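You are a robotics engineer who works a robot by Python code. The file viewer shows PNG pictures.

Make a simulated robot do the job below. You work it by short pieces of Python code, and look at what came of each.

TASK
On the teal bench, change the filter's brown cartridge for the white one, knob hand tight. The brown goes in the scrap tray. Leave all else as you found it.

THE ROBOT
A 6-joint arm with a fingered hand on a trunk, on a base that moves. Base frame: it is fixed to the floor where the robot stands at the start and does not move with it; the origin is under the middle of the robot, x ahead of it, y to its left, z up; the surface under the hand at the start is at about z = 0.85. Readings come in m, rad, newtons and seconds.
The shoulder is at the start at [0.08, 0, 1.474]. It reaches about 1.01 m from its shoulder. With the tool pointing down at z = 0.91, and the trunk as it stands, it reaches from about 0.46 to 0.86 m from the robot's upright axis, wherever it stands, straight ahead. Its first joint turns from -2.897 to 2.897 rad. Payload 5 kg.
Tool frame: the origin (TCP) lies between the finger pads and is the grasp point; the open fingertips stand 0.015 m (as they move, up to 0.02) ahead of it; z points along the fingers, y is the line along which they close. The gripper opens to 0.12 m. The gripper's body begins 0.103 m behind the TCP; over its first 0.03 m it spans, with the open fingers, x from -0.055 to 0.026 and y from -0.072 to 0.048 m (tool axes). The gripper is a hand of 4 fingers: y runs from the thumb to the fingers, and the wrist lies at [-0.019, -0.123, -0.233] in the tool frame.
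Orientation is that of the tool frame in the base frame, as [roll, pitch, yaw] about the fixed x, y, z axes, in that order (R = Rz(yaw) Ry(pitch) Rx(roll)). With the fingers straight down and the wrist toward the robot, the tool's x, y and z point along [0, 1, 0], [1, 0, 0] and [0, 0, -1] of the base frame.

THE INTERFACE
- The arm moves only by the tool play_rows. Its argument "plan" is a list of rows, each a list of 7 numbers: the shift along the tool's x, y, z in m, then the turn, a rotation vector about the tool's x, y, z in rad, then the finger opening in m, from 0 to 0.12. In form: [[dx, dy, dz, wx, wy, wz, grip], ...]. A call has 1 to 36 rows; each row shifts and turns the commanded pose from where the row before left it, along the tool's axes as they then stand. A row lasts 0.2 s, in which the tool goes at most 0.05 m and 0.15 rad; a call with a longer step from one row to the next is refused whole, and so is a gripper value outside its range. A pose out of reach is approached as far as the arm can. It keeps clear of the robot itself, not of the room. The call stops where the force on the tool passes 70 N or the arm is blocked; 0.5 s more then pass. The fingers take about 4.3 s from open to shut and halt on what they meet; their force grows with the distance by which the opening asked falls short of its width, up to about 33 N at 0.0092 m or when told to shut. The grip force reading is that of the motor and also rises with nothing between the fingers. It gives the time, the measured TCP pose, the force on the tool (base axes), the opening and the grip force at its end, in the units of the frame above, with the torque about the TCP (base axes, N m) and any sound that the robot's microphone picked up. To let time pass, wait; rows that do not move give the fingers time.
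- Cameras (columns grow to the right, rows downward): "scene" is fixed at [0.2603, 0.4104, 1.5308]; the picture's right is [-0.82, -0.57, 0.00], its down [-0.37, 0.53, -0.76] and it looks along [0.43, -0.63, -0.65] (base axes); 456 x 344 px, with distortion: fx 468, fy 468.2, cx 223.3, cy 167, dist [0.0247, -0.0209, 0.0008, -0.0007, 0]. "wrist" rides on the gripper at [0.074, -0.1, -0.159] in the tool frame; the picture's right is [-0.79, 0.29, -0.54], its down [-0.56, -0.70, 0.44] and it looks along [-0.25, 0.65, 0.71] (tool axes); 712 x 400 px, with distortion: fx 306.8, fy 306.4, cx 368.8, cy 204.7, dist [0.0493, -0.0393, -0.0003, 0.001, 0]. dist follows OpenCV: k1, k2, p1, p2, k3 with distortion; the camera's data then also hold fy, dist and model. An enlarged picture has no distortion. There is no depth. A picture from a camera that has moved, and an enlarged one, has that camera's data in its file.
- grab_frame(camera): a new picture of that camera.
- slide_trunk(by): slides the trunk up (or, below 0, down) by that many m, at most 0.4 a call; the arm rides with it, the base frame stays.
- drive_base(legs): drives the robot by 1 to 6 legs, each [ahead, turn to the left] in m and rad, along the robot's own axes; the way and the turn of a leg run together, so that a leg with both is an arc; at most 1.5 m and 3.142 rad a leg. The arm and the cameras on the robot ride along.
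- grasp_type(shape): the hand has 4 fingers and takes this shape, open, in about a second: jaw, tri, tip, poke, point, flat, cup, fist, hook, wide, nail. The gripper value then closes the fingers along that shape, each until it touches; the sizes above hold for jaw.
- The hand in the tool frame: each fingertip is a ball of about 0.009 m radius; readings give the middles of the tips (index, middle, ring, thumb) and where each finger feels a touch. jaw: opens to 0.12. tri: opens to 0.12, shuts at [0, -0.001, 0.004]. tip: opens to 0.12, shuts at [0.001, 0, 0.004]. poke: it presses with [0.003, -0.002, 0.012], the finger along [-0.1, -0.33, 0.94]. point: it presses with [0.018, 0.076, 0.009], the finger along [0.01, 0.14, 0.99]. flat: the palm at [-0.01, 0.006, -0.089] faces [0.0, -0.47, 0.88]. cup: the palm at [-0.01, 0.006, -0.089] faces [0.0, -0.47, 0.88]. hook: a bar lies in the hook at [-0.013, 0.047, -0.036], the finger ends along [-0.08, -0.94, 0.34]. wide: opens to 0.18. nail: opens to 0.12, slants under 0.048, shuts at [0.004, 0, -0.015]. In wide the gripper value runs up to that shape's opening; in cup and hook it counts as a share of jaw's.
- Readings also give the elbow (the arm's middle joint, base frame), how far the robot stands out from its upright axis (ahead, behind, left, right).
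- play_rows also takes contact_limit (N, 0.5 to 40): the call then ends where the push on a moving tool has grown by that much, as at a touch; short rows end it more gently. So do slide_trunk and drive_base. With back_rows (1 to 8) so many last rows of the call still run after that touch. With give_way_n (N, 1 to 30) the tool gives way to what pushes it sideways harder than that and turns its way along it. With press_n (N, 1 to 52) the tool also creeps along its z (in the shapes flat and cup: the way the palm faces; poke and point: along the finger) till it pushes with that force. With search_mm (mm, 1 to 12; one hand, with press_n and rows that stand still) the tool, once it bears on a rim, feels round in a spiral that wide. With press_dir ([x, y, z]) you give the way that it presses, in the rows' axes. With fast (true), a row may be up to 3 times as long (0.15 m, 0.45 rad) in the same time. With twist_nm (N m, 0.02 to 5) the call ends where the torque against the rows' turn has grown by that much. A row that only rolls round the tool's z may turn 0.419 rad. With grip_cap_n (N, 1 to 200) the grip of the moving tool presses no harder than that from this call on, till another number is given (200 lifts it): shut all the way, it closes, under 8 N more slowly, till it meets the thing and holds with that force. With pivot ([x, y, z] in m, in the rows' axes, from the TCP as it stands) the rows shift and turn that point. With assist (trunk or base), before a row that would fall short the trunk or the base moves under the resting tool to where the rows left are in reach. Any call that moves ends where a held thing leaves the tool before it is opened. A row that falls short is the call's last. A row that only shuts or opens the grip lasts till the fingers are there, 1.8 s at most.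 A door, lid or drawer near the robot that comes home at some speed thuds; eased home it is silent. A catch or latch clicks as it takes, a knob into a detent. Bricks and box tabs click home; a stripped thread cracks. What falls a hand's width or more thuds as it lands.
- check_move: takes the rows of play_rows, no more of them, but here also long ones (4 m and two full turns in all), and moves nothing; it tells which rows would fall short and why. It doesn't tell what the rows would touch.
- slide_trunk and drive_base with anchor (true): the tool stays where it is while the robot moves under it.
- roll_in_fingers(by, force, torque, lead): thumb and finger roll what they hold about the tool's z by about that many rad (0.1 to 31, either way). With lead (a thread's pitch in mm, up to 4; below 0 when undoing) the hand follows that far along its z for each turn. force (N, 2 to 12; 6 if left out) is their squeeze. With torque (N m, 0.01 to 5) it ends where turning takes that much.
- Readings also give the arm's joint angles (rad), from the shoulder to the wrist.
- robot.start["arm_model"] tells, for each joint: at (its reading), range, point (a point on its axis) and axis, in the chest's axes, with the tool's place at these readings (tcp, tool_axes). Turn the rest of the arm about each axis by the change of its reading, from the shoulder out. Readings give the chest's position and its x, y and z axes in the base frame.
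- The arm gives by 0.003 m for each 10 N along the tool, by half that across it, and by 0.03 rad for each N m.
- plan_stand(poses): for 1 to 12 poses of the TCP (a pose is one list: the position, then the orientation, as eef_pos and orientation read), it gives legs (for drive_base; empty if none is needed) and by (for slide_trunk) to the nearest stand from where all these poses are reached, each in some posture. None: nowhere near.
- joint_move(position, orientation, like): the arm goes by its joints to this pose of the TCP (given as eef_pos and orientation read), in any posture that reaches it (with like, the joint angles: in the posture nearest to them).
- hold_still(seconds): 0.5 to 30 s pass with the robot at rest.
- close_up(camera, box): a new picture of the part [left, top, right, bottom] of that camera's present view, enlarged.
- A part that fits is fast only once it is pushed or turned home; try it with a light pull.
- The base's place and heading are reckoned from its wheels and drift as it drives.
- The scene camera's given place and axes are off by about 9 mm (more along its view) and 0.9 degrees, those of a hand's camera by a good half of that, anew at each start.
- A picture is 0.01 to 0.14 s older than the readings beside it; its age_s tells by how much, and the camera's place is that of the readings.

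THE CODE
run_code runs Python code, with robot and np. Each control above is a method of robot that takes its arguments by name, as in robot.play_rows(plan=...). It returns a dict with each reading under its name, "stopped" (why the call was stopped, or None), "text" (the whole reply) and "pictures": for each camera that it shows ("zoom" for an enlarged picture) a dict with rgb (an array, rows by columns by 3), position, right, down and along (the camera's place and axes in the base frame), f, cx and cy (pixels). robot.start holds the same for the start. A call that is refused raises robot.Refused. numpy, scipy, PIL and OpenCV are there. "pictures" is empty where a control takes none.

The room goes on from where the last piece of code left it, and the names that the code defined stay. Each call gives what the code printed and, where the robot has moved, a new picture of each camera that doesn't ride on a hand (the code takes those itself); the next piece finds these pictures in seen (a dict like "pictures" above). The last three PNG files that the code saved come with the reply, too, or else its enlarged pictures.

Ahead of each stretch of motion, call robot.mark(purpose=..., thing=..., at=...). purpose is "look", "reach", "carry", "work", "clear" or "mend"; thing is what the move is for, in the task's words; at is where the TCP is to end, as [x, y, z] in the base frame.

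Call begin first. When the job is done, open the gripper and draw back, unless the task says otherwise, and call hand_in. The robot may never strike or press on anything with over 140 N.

Request:
begin()

```text
The code runs in /workdir/runs/start0.
t: 0.0
eef_pos: [0.5051, -0.3146, 1.1009]
orientation: [-3.141, 0.0, 1.571]
ft_force: [-0.5, 0.0, -0.7]
wrist_torque: [0.03, -0.01, 0.0]
finger_gap: 0.1195
grasp_force: 0.1
shape: jaw
fingertips: [[0.0086, 0.0678, 0.0041], [-0.0136, 0.0688, 0.0046], [-0.0356, 0.0696, 0.0002], [-0.0003, -0.0682, 0.0031]]
joint angles: [0.836, 0.387, 0.0, 1.998, 0.487, -1.88, -0.564]
elbow: [0.2087, -0.1403, 1.1123]
trunk travel left (down, up): [-0.753, 0.087]
robot x, y, heading: [-0.0027, -0.0013, 0.001]
stands out: [0.597, 0.296, 0.338, 0.388]
chest position: [0.0005, -0.0005, 1.4744]
chest axes: [[1.0, 0.0, -0.0001], [0.0, 1.0, 0.0001], [0.0001, -0.0001, 1.0]]
at 0 s; pictures: scene
```

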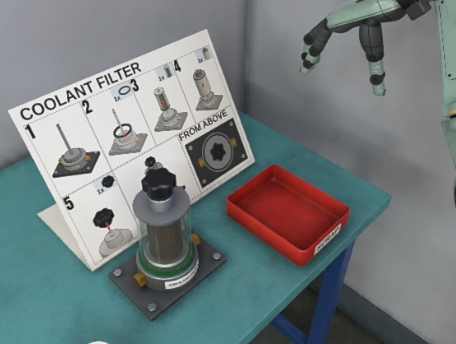

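```python
print(robot.start.keys())
print(robot.start['arm_model'])
from PIL import Image
import cv2
def save(p,name,s=1):
    im=Image.fromarray(np.asarray(p['rgb']).astype(np.uint8))
    if s!=1: im=im.resize((int(im.width*s),int(im.height*s)),Image.LANCZOS)
    im.save(name)
r=robot.close_up(camera='scene',box=[0,20,260,280]); print(r['text']); save(r['pictures']['zoom'],'a.png')
r=robot.close_up(camera='scene',box=[90,150,250,330]); save(r['pictures']['zoom'],'b.png')
r=robot.grab_frame(camera='wrist'); print({k:v for k,v in r['pictures']['wrist'].items() if k!='rgb'}); save(r['pictures']['wrist'],'c.png',1.5)
w0=r['pictures']['wrist']
```

```text
dict_keys(['stopped', 'text', 't', 'eef_pos', 'orientation', 'ft_force', 'wrist_torque', 'finger_gap', 'grasp_force', 'shape', 'fingertips', 'joint angles', 'elbow', 'trunk travel left (down, up)', 'robot x, y, heading', 'stands out', 'chest position', 'chest axes', 'pictures', 'arm_model'])
{'at': [0.83584, 0.38729, 0.0, 1.99858, 0.4873, -1.88024, -0.56374], 'range': [[-2.86234, 2.86234], [-1.15192, 2.16421], [0.0, 0.0], [0.03491, 2.56563], [-2.86234, 2.86234], [-2.00713, 2.00713], [-3.00197, 3.00197]], 'point': [[0.0799, 0.0002, 0.1051], [0.0799, 0.0002, 0.0001], [0.1108, -0.0341, -0.113], [0.2071, -0.1405, -0.3622], [0.2759, -0.2168, -0.3096], [0.3822, -0.3343, -0.1414], [0.4243, -0.3344, -0.1973]], 'axis': [[0.0001, -0.0001, -1.0], [-0.7419, -0.6705, 0.0], [0.0, 0.0, 0.0], [-0.7419, -0.6705, 0.0], [0.4598, -0.5087, 0.7279], [-0.4269, -0.8453, -0.3211], [0.6017, -0.0005, -0.7987]], 'slides': [False, False, False, False, False, False, False], 'tcp': [0.5051, -0.315, -0.3744], 'tool_axes': [[0.0001, 1.0, -0.0005], [1.0, -0.0001, -0.0002], [-0.0002, -0.0005, -1.0]]}
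1.34 times; it has an f, cx and cy of its own
{'position': array([ 0.4042, -0.2414,  1.258 ]), 'right': array([ 0.2889, -0.7889,  0.5425]), 'down': array([-0.7003, -0.5604, -0.4421]), 'along': array([ 0.6528, -0.2522, -0.7144]), 'f': 306.8, 'cx': 368.8, 'cy': 204.7, 'fy': 306.4, 'dist': array([ 0.0493, -0.0393, -0.0003,  0.001 ,  0.    ]), 'model': 'radial', 'age_s': 0.019}
at 0 s; pictures: a.png, b.png, c.png
```

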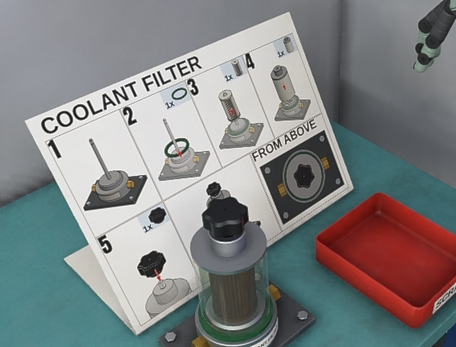

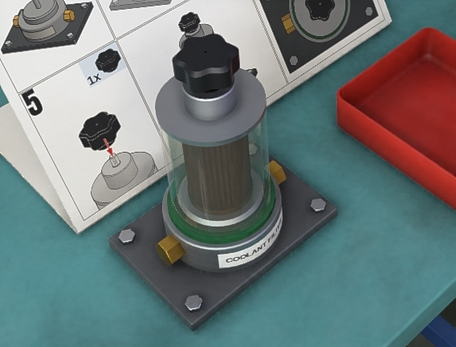

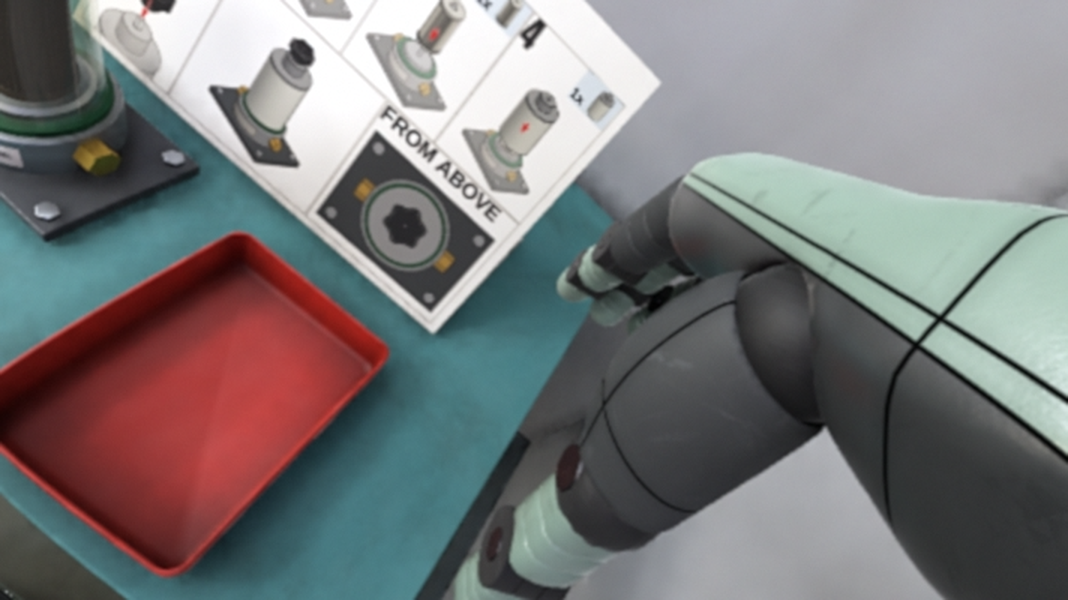

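```python
def zoom(cam,box,name,s=2):
    r=robot.close_up(camera=cam,box=box); p=r['pictures']['zoom']; save(p,name,s); return p
z1=zoom('scene',[30,70,160,190],'a.png')
z2=zoom('scene',[130,35,250,145],'b.png')
z3=zoom('scene',[40,270,140,344],'c.png')
sc=robot.start['pictures']['scene']
print({k:v for k,v in sc.items() if k!='rgb'})
print({k:v for k,v in z3.items() if k!='rgb'})
```

```text
{'position': array([0.2603, 0.4104, 1.5308]), 'right': array([-0.8237, -0.567 ,  0.    ]), 'down': array([-0.3681,  0.5347, -0.7607]), 'along': array([ 0.4313, -0.6266, -0.6491]), 'f': 468.0, 'cx': 223.3, 'cy': 167.0, 'fy': 468.2, 'dist': array([ 0.0247, -0.0209,  0.0008, -0.0007,  0.    ]), 'model': 'radial', 'age_s': 0.014}
{'position': array([0.2603, 0.4104, 1.5308]), 'right': array([-0.8237, -0.567 ,  0.    ]), 'down': array([-0.3681,  0.5347, -0.7607]), 'along': array([ 0.4313, -0.6266, -0.6491]), 'f': 2145.1, 'cx': 835.6, 'cy': -464.8, 'age_s': 0.014}
at 0 s; pictures: a.png, b.png, c.png
```

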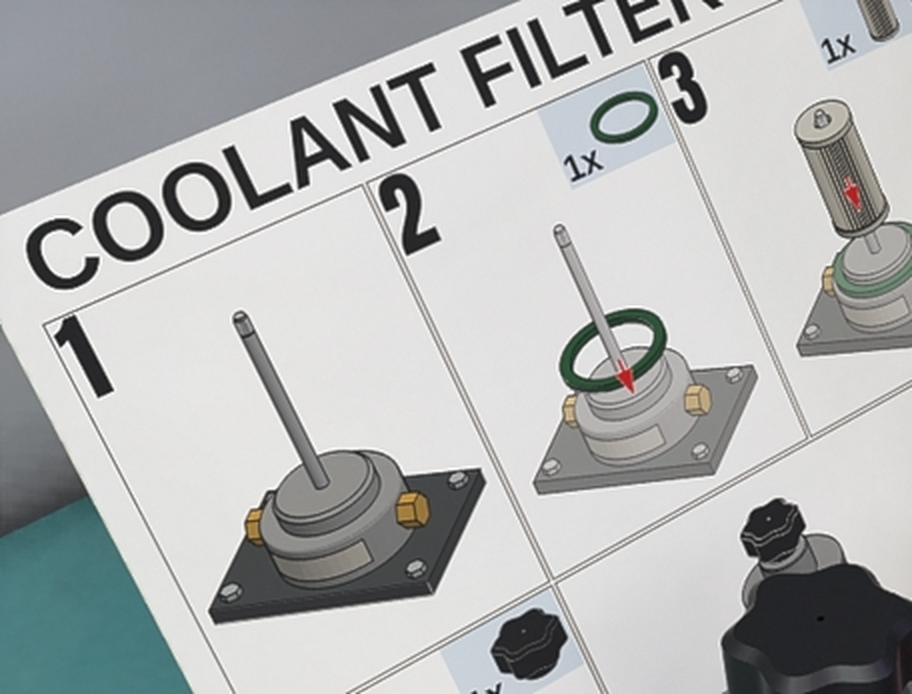

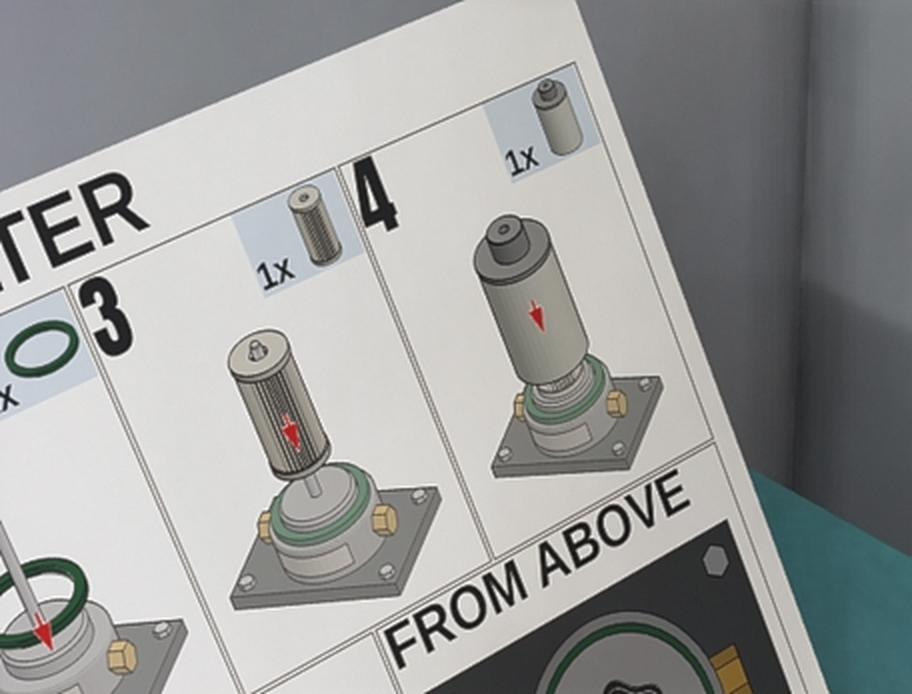

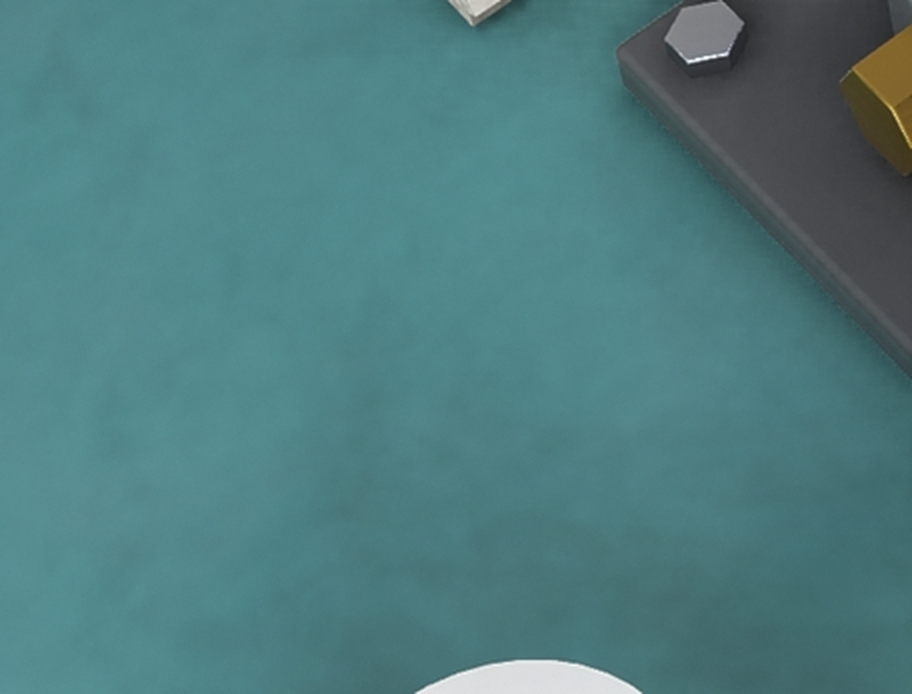

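```python
from scipy.spatial.transform import Rotation as Rot
def ray(p,u,v):
    f=p['f']; fy=p.get('fy',f)
    if 'dist' in p and p['dist'] is not None:
        K=np.array([[f,0,p['cx']],[0,fy,p['cy']],[0,0,1]])
        x,y=cv2.undistortPoints(np.array([[[u,v]]],float),K,np.array(p['dist'],float))[0,0]
    else:
        x=(u-p['cx'])/f; y=(v-p['cy'])/fy
    d=x*np.array(p['right'])+y*np.array(p['down'])+np.array(p['along'])
    return np.array(p['position'],float),d/np.linalg.norm(d)
def onz(p,u,v,z):
    o,d=ray(p,u,v); return o+d*(z-o[2])/d[2]
def proj(p,X):
    X=np.atleast_2d(X)-np.array(p['position'])
    C=np.stack([X@np.array(p['right']),X@np.array(p['down']),X@np.array(p['along'])],1)
    f=p['f']; fy=p.get('fy',f)
    K=np.array([[f,0,p['cx']],[0,fy,p['cy']],[0,0,1]])
    d=np.array(p['dist'],float) if p.get('dist') is not None else np.zeros(5)
    return cv2.projectPoints(C.reshape(-1,1,3),np.zeros(3),np.zeros(3),K,d)[0][:,0]
def tri(*rs):
    A=np.zeros((3,3));b=np.zeros(3)
    for o,d in rs:
        M=np.eye(3)-np.outer(d,d);A+=M;b+=M@o
    X=np.linalg.solve(A,b)
    return X,[float(np.linalg.norm(np.cross(X-o,d))) for o,d in rs]
np.set_printoptions(precision=4,suppress=True)
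zA=zoom('scene',[115,155,210,227],'a.png')
zB=zoom('scene',[100,225,235,327],'b.png')
zC=zoom('wrist',[0,0,300,170],'c.png',1.5)
for z in (zA,zB,zC): print(z['rgb'].shape,z['f'],z['cx'],z['cy'])
```

```text
(347, 456, 3) 2250.9 519.8 57.9
(347, 456, 3) 1584.7 416.2 -194.4
(398, 712, 3) 625.1 847.0 467.2
at 0 s; pictures: a.png, b.png, c.png
```

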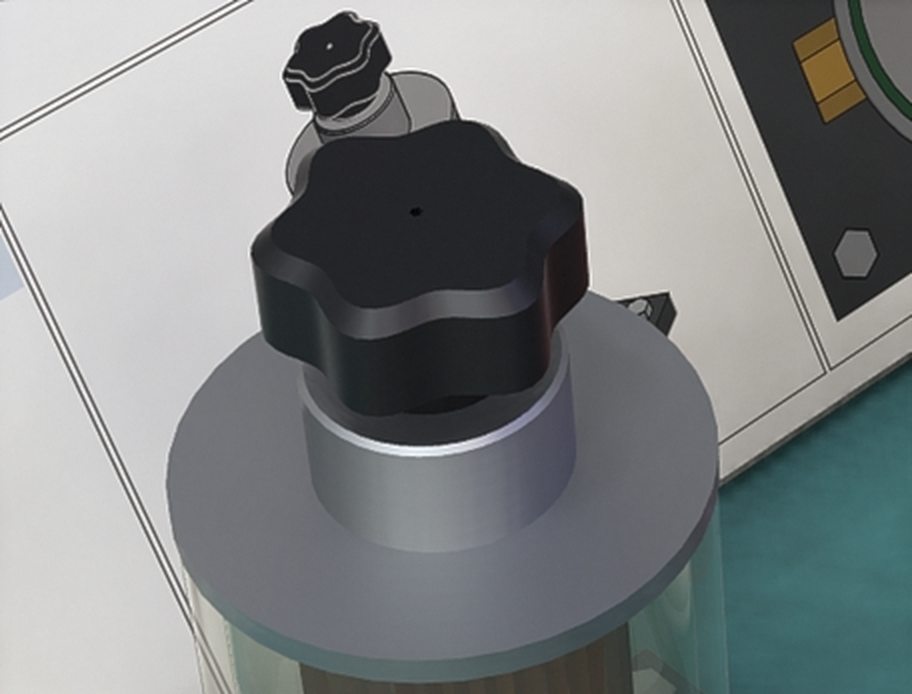

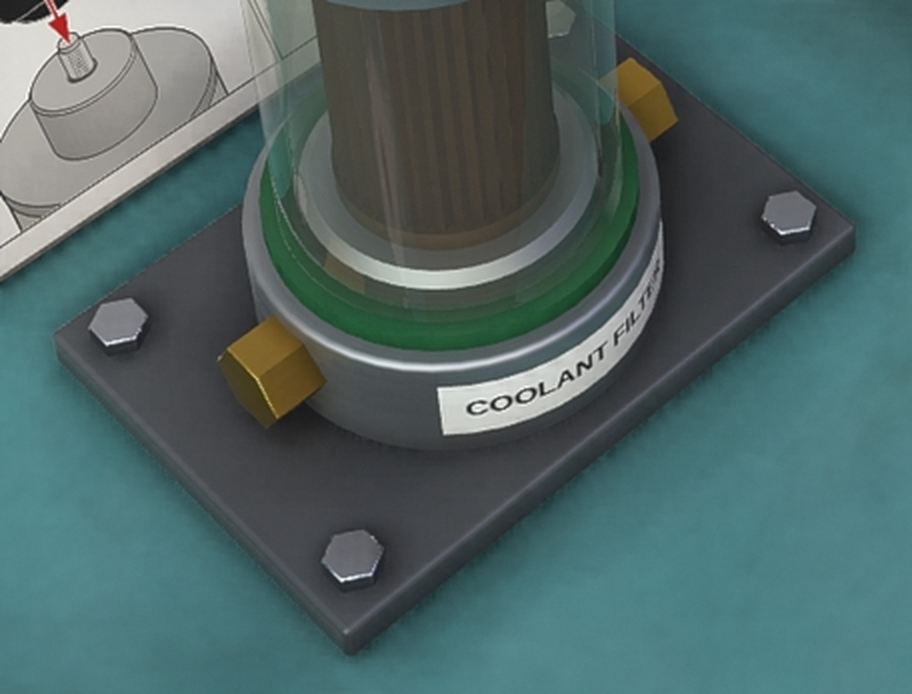

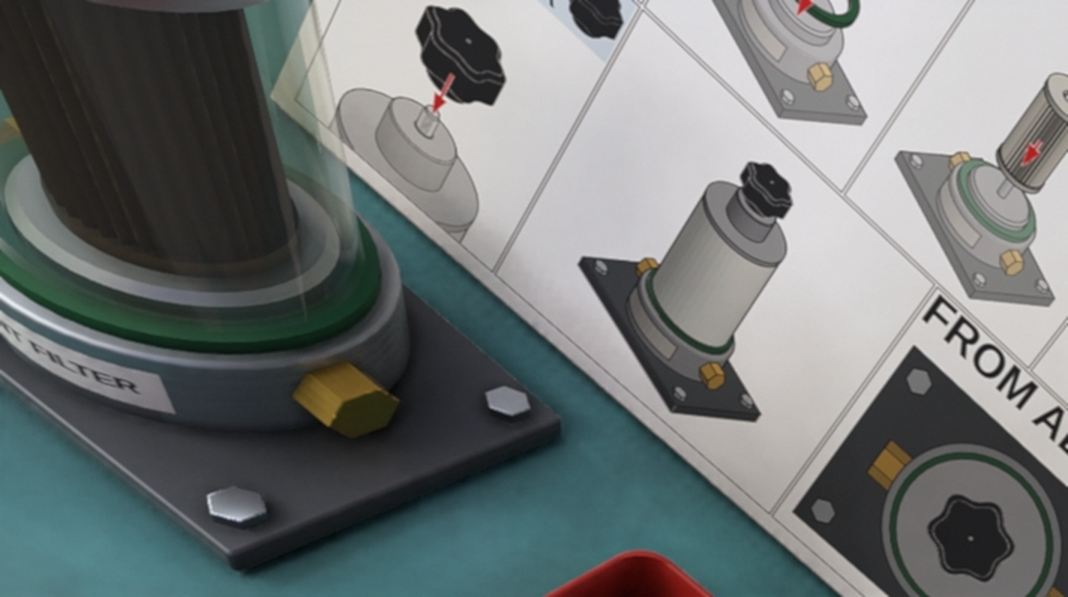

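```python
def P(u,v,s): return ((u+.5)/s-.5,(v+.5)/s-.5)
print('bolt nr',tri(ray(zB,*P(789,212,2)),ray(zC,*P(237,503,1.5))))
print('bolt fr',tri(ray(zB,*P(553,18,2)),ray(zC,*P(507,399,1.5))))
print('corner nr top',tri(ray(zB,*P(854,227,2)),ray(zC,*P(232,556,1.5))))
# tray
for a,b in [((274,164),(388,352)),((227,198),(240,232)),((350,207),(168,576))]:
    print('tray',tri(ray(sc,*a),ray(w0,*P(*b,1.5))))
print('card br',tri(ray(sc,255,161),ray(w0,*P(435,333,1.5))))
print('card tr',tri(ray(sc,207,29),ray(w0,*P(661,82,1.5))))
for z in (0.86,0.865,0.87):
    B=np.array([onz(zB,*P(*q,2),z) for q in [(789,212),(553,18),(119,321),(352,554)]]);print(z,B,B.mean(0))
    c=B.mean(0)
    print(' knob top',tri(ray(zA,*P(416,211,2)),(c,np.array([0,0,1.]))))
print('white',[onz(z3,*P(535,660,2),z) for z in (0.86,0.9,0.95,0.97)])
print('bench',[onz(sc,*q,0.85) for q in [(391,196),(243,343),(243,113),(0,170),(93,271),(38,214)]])
```

```text
bolt nr (array([ 0.5594, -0.0122,  0.8812]), [0.005760084012808865, 0.005760084012809095])
bolt fr (array([ 0.6496, -0.0283,  0.8826]), [0.006208096773091778, 0.006208096773091718])
corner nr top (array([ 0.5458, -0.0221,  0.8748]), [0.005724755296056743, 0.005724755296056878])
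tray (array([ 0.5846, -0.2501,  0.9132]), [0.005200115338824524, 0.005200115338824478])
tray (array([ 0.6073, -0.1137,  0.9124]), [0.006132840010299226, 0.006132840010299287])
tray (array([ 0.4091, -0.2216,  0.9171]), [0.0036632568616851847, 0.003663256861685188])
card br (array([ 0.6455, -0.2771,  0.8741]), [0.004632711196127112, 0.004632711196126977])
card tr (array([ 0.7898, -0.3023,  1.1276]), [0.00619233545727757, 0.006192335457277845])
0.86 [[ 0.5757 -0.0272  0.86  ]
 [ 0.6708 -0.046   0.86  ]
 [ 0.6979  0.0999  0.86  ]
 [ 0.6028  0.1179  0.86  ]] [0.6368 0.0362 0.86  ]
 knob top (array([0.6364, 0.0358, 1.0661]), [0.0005456110418381895, 0.0005456110418383028])
0.865 [[ 0.5734 -0.024   0.865 ]
 [ 0.6677 -0.0426  0.865 ]
 [ 0.6946  0.1022  0.865 ]
 [ 0.6002  0.1201  0.865 ]] [0.634 0.039 0.865]
 knob top (array([0.6336, 0.0386, 1.0696]), [0.0005415441736076097, 0.0005415441736074412])
0.87 [[ 0.571  -0.0207  0.87  ]
 [ 0.6646 -0.0392  0.87  ]
 [ 0.6913  0.1046  0.87  ]
 [ 0.5977  0.1223  0.87  ]] [0.6312 0.0417 0.87  ]
 knob top (array([0.6308, 0.0414, 1.073 ]), [0.0005374773053768736, 0.0005374773053766336])
white [array([0.6301, 0.2098, 0.86  ]), array([0.6081, 0.2218, 0.9   ]), array([0.5805, 0.2367, 0.95  ]), array([0.5695, 0.2427, 0.97  ])]
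bench [array([ 0.3719, -0.3685,  0.85  ]), array([0.449 , 0.0822, 0.85  ]), array([ 0.7928, -0.4533,  0.85  ]), array([1.114 , 0.0415, 0.85  ]), array([0.742, 0.118, 0.85 ]), array([0.9356, 0.082 , 0.85  ])]
at 0 s; pictures: none, as the robot has not moved
```

```python
am=robot.start['arm_model']
q0=np.array(am['at']);PT=np.array(am['point']);AX=np.array(am['axis']);RG=np.array(am['range'])
def fk(q,chest=(0.0005,-0.0005,1.4744)):
    R=np.eye(3);t=np.zeros(3);pts=[]
    for i in range(7):
        pts.append(R@PT[i]+t+chest)
        if i==2: continue
        Ri=Rot.from_rotvec(AX[i]/np.linalg.norm(AX[i])*(q[i]-q0[i])).as_matrix()
        t=t+R@(PT[i]-Ri@PT[i]);R=R@Ri
    return R@np.array(am['tcp'])+t+chest,R@np.array(am['tool_axes']).T,np.array(pts)
from scipy.optimize import least_squares
def ik(p,R,qi=q0,chest=(0.0005,-0.0005,1.4744)):
    idx=[0,1,3,4,5,6]
    def f(x):
        q=np.zeros(7);q[idx]=x;a,B,_=fk(q,chest)
        return np.r_[a-p,0.3*Rot.from_matrix(B@R.T).as_rotvec()]
    s=least_squares(f,np.array(qi)[idx]);q=np.zeros(7);q[idx]=s.x
    return q,np.linalg.norm(s.fun),float(np.min(np.minimum(q-RG[:,0],RG[:,1]-q)[idx]))
Rd=np.array([[0,1,0],[1,0,0],[0,0,-1.]]).T
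def Ryaw(a): return Rot.from_euler('z',a).as_matrix()@Rd
for ch in [(0,0,1.4744),(0,0,1.555),(-0.08,0,1.555)]:
  print('chest',ch)
  for z in (0.88,1.06,1.22,1.26):
    out=[]
    for yaw in np.radians([-120,-90,-60,-30,0,30,60,90,120]):
        q=np.array([0,0.4,0,2,0,-1.8,0])
        for y in np.linspace(0,yaw,5): q,e,m=ik(np.array([0.634,0.039,z]),Ryaw(y),q,np.array(ch))
        out.append(round(m,2) if e<1e-3 else None)
    print(z,out)
print(robot.plan_stand(poses=[[0.634,0.039,1.24,-3.1416,0,1.571],[0.634,0.039,1.0,-3.1416,0,1.571],[0.52,0.15,0.87,-3.1416,0,1.571],[0.5,-0.17,0.95,-3.1416,0,1.571]])['text'])
```

```text
chest (0, 0, 1.4744)
0.88 [0.07, 0.2, 0.45, 0.72, 0.86, 0.77, 0.54, 0.33, 0.21]
1.06 [-0.36, -0.16, 0.06, 0.26, 0.35, 0.3, 0.15, -0.05, -0.23]
1.22 [-0.58, -0.38, -0.22, -0.12, -0.07, -0.07, -0.14, -0.28, -0.46]
1.26 [-0.62, -0.42, -0.27, -0.2, -0.17, -0.15, -0.2, -0.32, -0.5]
chest (0, 0, 1.555)
0.88 [None, 0.43, 0.65, 0.93, 1.1, 0.99, 0.75, 0.57, None]
1.06 [-0.19, -0.01, 0.23, 0.46, 0.58, 0.51, 0.32, 0.11, -0.07]
1.22 [-0.49, -0.29, -0.09, 0.06, 0.13, 0.11, -0.0, -0.17, -0.36]
1.26 [-0.54, -0.34, -0.16, -0.03, 0.03, 0.01, -0.07, -0.23, -0.41]
chest (-0.08, 0, 1.555)
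0.88 [None, None, 0.72, 1.01, 1.08, 0.94, 0.5, None, None]
1.06 [0.1, 0.14, 0.34, 0.56, 0.66, 0.6, 0.44, 0.28, None]
1.22 [-0.29, -0.15, 0.04, 0.19, 0.27, 0.24, 0.13, -0.02, -0.14]
1.26 [-0.35, -0.2, -0.02, 0.11, 0.18, 0.16, 0.07, -0.08, -0.21]
legs: [[-0.075, 0.0]]
by: 0.0
at 0 s; pictures: scene
```

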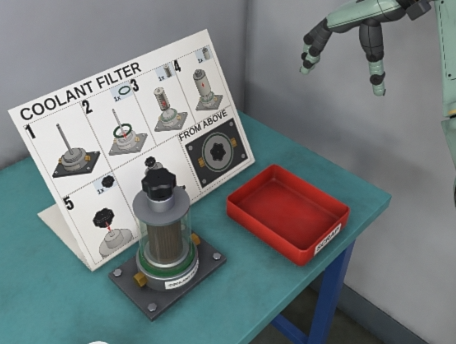

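```python
def pose(r): return np.array(r['eef_pos']),Rot.from_euler('xyz',r['orientation']).as_matrix()
def tipsW(r):
    p,R=pose(r); return p+np.array(r['fingertips'])@R.T
def over(p,name,pts=(),circles=(),s=2,balls=(),gamma=1):
    im=np.asarray(p['rgb']).astype(np.uint8)
    if gamma!=1: im=(255*(im/255.)**gamma).astype(np.uint8)
    im=cv2.resize(im,None,fx=s,fy=s,interpolation=cv2.INTER_CUBIC).copy()
    T=lambda uv:((np.asarray(uv)+.5)*s-.5)
    for X in pts:
        u=T(proj(p,X)[0]); cv2.drawMarker(im,(int(round(u[0])),int(round(u[1]))),(255,0,255),cv2.MARKER_CROSS,12,1)
    for c,r in circles:
        a=np.linspace(0,2*np.pi,73);U=T(proj(p,np.array(c)+r*np.stack([np.cos(a),np.sin(a),0*a],1)))
        for u in U: cv2.circle(im,(int(round(u[0])),int(round(u[1]))),1,(255,255,0),-1)
    for X,r in balls:
        d=X-p['position'];d=d/np.linalg.norm(d);e1=np.cross(d,p['down']);e1/=np.linalg.norm(e1);e2=np.cross(d,e1)
        a=np.linspace(0,2*np.pi,37);U=T(proj(p,X+r*(np.outer(np.cos(a),e1)+np.outer(np.sin(a),e2))))
        for u in U: cv2.circle(im,(int(round(u[0])),int(round(u[1]))),1,(255,0,0),-1)
    Image.fromarray(im).save(name)
def cu(cam,box): return robot.close_up(camera=cam,box=[int(round(b)) for b in box])['pictures']['zoom']
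zH=cu('scene',[285,25,400,110])
over(zH,'a.png',balls=[(t,0.009) for t in tipsW(robot.start)])
over(w0,'b.png',balls=[(t,0.009) for t in tipsW(robot.start)],s=1.5)
print(tipsW(robot.start))
```

```text
[[ 0.5729 -0.306   1.0968]
 [ 0.5739 -0.3282  1.0963]
 [ 0.5747 -0.3502  1.1007]
 [ 0.4369 -0.3149  1.0978]]
at 0 s; pictures: a.png, b.png
```

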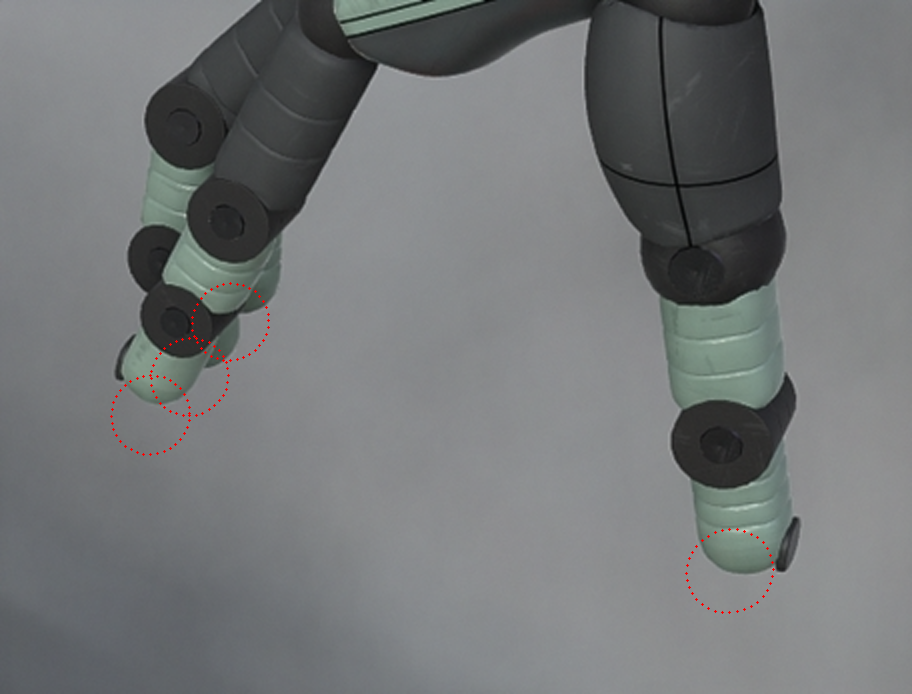

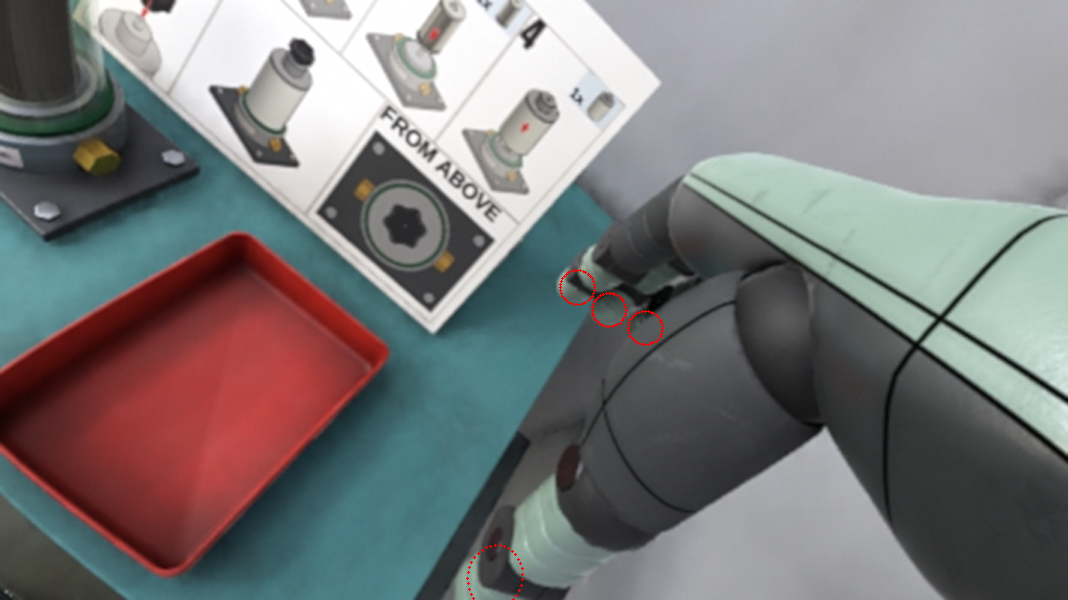

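```python
c=onz(zA,*P(416,211,2),1.07)
for q in [(272,245),(365,307),(510,283),(560,185),(460,122),(335,140)]:
    d=onz(zA,*P(*q,2),1.07)-c;print(np.degrees(np.arctan2(d[1],d[0])).round(1),np.hypot(d[0],d[1]).round(4))
last=robot.start
def show(r):
    p,R=pose(r);yaw=np.degrees(np.arctan2(R[1,1],R[0,1]))
    print('t',r['t'],'stop:',r['stopped'],'p',p,'yaw %.1f'%yaw,'z',R[:,2],'F',r['ft_force'],'T',r['wrist_torque'],'gap',r['finger_gap'],'gf',r['grasp_force'])
    std={'stopped','text','t','eef_pos','orientation','ft_force','wrist_torque','finger_gap','grasp_force','shape','fingertips','joint angles','elbow','trunk travel left (down, up)','robot x, y, heading','stands out','chest position','chest axes','pictures'}
    ex={k:v for k,v in r.items() if k not in std}
    if ex: print('   ',ex)
def rows_from(p,R,seq):
    rows=[]
    for pn,Rn,g in seq:
        rows.append([float(x) for x in np.r_[R.T@(pn-p),Rot.from_matrix(R.T@Rn).as_rotvec(),g]]);p,R=pn,Rn
    return rows
def path(p0,R0,g0,pts,R1,g1,step=0.04,wstep=0.13,blend=0.04,rot_span=(0,1),n=None):
    W=[np.array(p0,float)]+[np.array(q,float) for q in pts];D=[W[0]]
    for i in range(1,len(W)-1):
        a,b,c=W[i-1],W[i],W[i+1];r=min(blend,np.linalg.norm(a-b)/2,np.linalg.norm(c-b)/2)
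        A=b+(a-b)/np.linalg.norm(a-b)*r;C=b+(c-b)/np.linalg.norm(c-b)*r
        D+=[(1-t)**2*A+2*t*(1-t)*b+t*t*C for t in np.linspace(0,1,12)]
    D=np.array(D+[W[-1]]);S=np.r_[0,np.cumsum(np.linalg.norm(np.diff(D,axis=0),axis=1))];L=S[-1]
    w=Rot.from_matrix(R0.T@R1).as_rotvec()
    if n is None: n=int(np.ceil(max(L/step,np.linalg.norm(w)/wstep/(rot_span[1]-rot_span[0]))))+2
    v=np.minimum(1,np.minimum(np.arange(1,n+1),np.arange(n,0,-1))/2.6);u=np.cumsum(v)/v.sum()
    seq=[]
    for t in u:
        k=np.clip((t-rot_span[0])/(rot_span[1]-rot_span[0]),0,1)
        seq.append((np.array([np.interp(t*L,S,D[:,j]) for j in range(3)]),R0@Rot.from_rotvec(w*k).as_matrix(),g1))
    return seq
G=0.12
def play(rows,**kw):
    global last,G
    last=robot.play_rows(plan=rows,**kw);G=rows[-1][6];show(last);return last
def go(pts,R1=None,g=None,kw={},**k):
    p,R=pose(last)
    if R1 is None:R1=R
    if g is None:g=G
    return play(rows_from(p,R,path(p,R,G,pts,R1,g,**k)),**kw)
OBS={}
def box_around(p,X,w):
    u=proj(p,X)[0];H,Wd=p['rgb'].shape[:2];h=w*H/Wd
    l=np.clip(u[0]-w/2,0,Wd-w);t=np.clip(u[1]-h/2,0,H-h);return [l,t,l+w,t+h]
def wr(): return robot.grab_frame(camera='wrist')['pictures']['wrist']
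OBS[0]=dict(r=robot.start,w=w0,zC=zC,zH=zH,zT=cu('wrist',[330,150,490,240]),zW=cu('wrist',[130,0,480,230]))
robot.mark(purpose='reach',thing='filter knob',at=[0.632,0.04,1.06])
last=robot.slide_trunk(by=0.08);show(last)
last=robot.grasp_type(shape='tri');show(last);print(last['fingertips'])
```

```text
54.8 0.0225
110.6 0.0223
168.8 0.0228
-129.8 0.0225
-68.0 0.0216
-14.6 0.0221
t 1.5 stop: None p [ 0.5055 -0.3134  1.1776] yaw 0.0 z [-0.0006 -0.     -1.    ] F [0.1, 0.3, -0.5] T [-0.01, -0.02, -0.01] gap 0.1195 gf 0.1
t 2.4 stop: None p [ 0.5051 -0.3148  1.1798] yaw 0.0 z [-0.0006 -0.     -1.    ] F [-1.0, -0.3, -0.4] T [0.0, -0.03, 0.01] gap 0.1186 gf 0.1
[[0.0104, 0.068, 0.0031], [-0.011, 0.0691, 0.0054], [-0.0327, -0.0084, -0.0602], [0.0, -0.0703, 0.0015]]
at 2 s; pictures: scene, 014_zoom.png, 015_zoom.png
```

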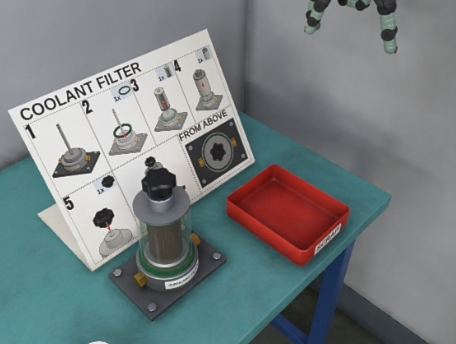

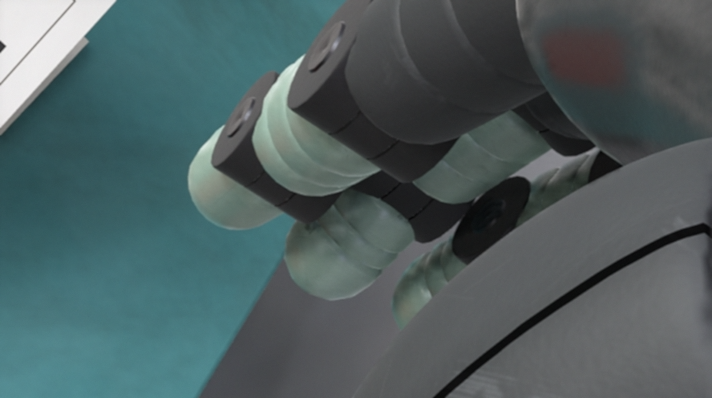

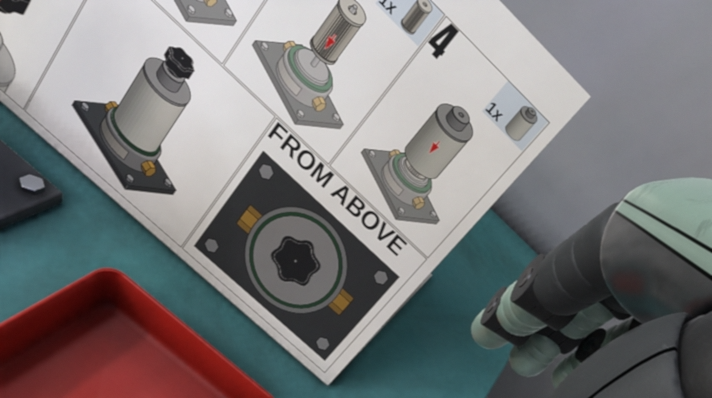

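```python
OBS[1]=dict(r=last,w=wr(),zC=cu('wrist',[0,0,300,170]),zH=cu('scene',[290,0,405,85]),zT=cu('wrist',[330,150,490,240]),zW=cu('wrist',[100,0,450,230]))
go([[0.61,-0.02,1.14],[0.632,0.04,1.12]],Ryaw(np.radians(-39)),0.08)
OBS[2]=dict(r=last,w=wr())
o=OBS[2]
o['zH']=cu('scene',box_around(sc,np.array([0.632,0.04,1.105]),110))
o['zT']=cu('wrist',box_around(o['w'],np.array([0.632,0.04,1.07]),300))
over(o['zH'],'a.png',balls=[(t,0.009) for t in tipsW(last)])
over(o['w'],'b.png',balls=[(t,0.009) for t in tipsW(last)],pts=[[0.632,0.04,1.07]],s=1.5)
save(OBS[1]['zC'],'c.png',1.5)
```

```text
t 5.3 stop: None p [0.6338 0.0413 1.1191] yaw -38.9 z [-0.0061 -0.0002 -1.    ] F [0.4, 0.4, -0.1] T [0.0, 0.0, 0.01] gap 0.0802 gf 0.1
    {"joints allow a turn about the tool's z of": [0.524, -2.094]}
at 5 s; pictures: scene, a.png, b.png, c.png
```

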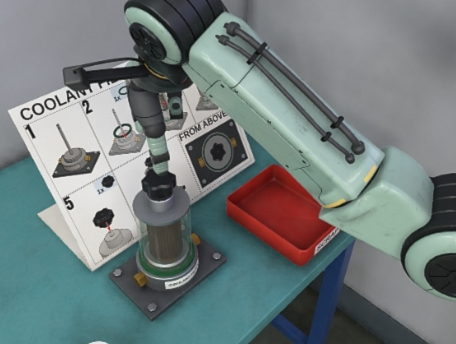

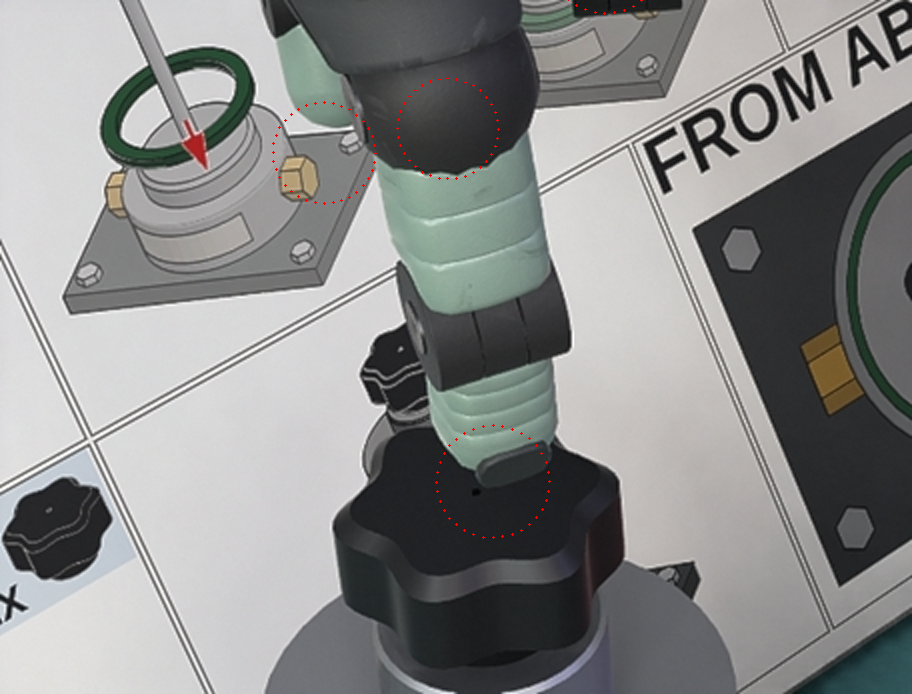

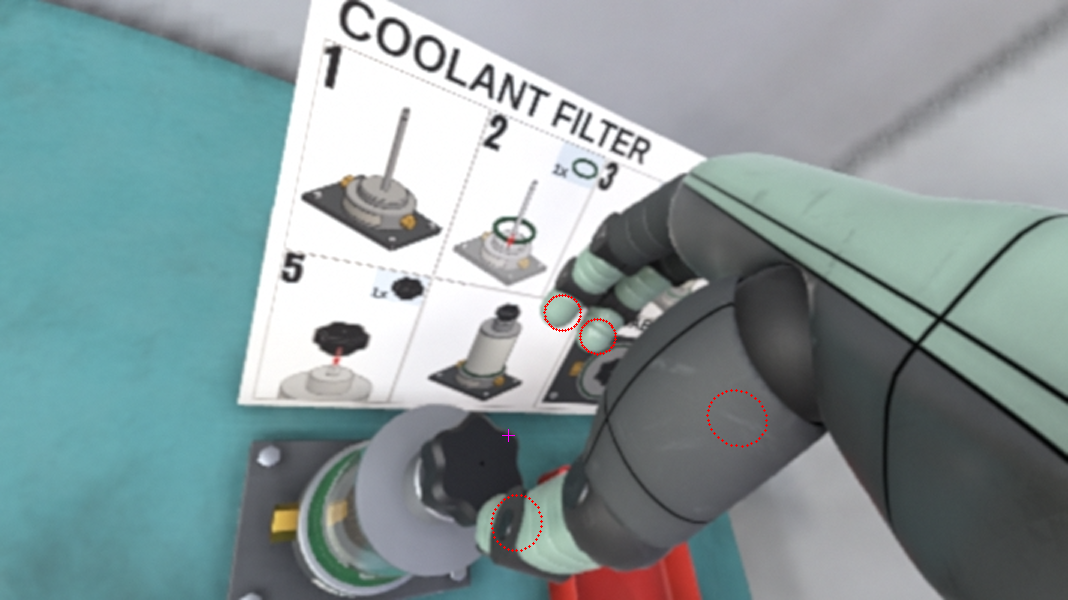

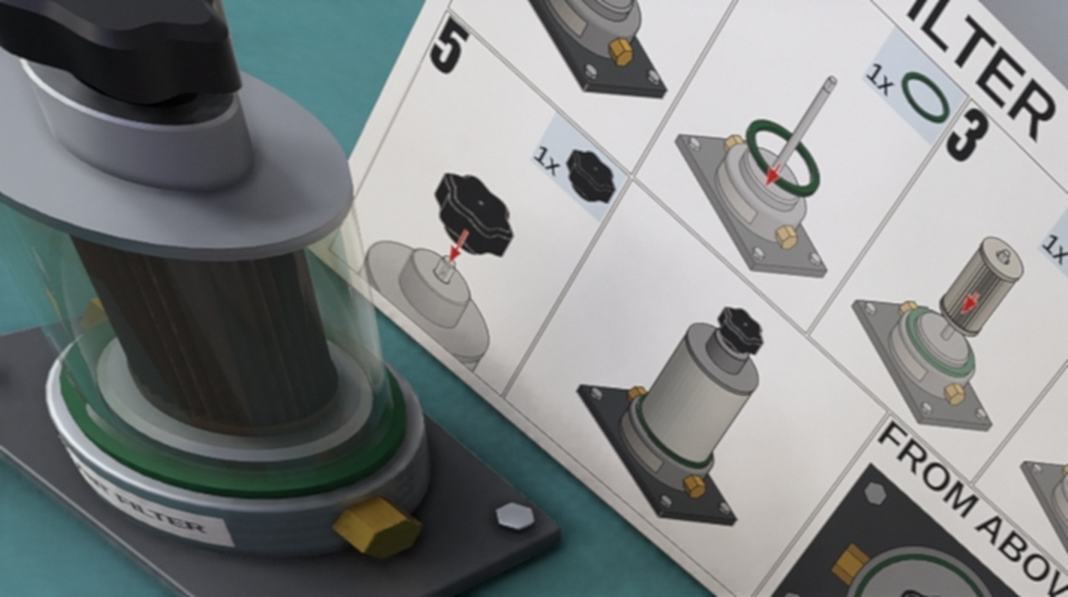

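```python
o=OBS[2]
o['zW']=cu('wrist',[130,0,480,197]);o['zW2']=cu('wrist',[130,100,480,297]);o['zF']=cu('wrist',[130,250,397,400])
zS=[cu('scene',b) for b in ([0,60,160,181],[100,20,260,141],[30,150,190,271],[120,100,280,221])]
# card plane, first guess
BL=tri(ray(sc,93,271),ray(o['w'],*P(238,404,1.5)))[0];TRc=np.array([0.7898,-0.3023,1.1276]);BR=np.array([0.6455,-0.2771,0.8741])
e1=(BR-BL)/np.linalg.norm(BR-BL);e2=TRc-BR;e2-=e1*(e2@e1);e2/=np.linalg.norm(e2)
print(BL,e1,e2)
res=0.0005
gu,gv=np.meshgrid(np.arange(-0.03,0.45,res),np.arange(0.33,-0.03,-res))
GX=BL+gu[...,None]*e1+gv[...,None]*e2
def rect(p):
    U=proj(p,GX.reshape(-1,3)).reshape(*gu.shape,2).astype(np.float32)
    g=cv2.cvtColor(np.asarray(p['rgb']).astype(np.uint8),cv2.COLOR_RGB2GRAY)
    return cv2.remap(g,U[...,0],U[...,1],cv2.INTER_CUBIC),U
ims=[rect(p)[0] for p in zS[:2]+[OBS[0]['zW'],OBS[1]['zW'],o['zW'],o['zW2']]]
Image.fromarray(np.vstack([np.hstack(ims[:3]),np.hstack(ims[3:])])).resize((1440,720)).save('a.png')
save(o['zF'],'b.png',1.5);save(o['zT'],'c.png',1.5)
```

```text
[0.7121 0.1392 0.8951] [-0.1578 -0.9862 -0.0498] [ 0.4875 -0.1216  0.8646]
at 5 s; pictures: a.png, b.png, c.png
```

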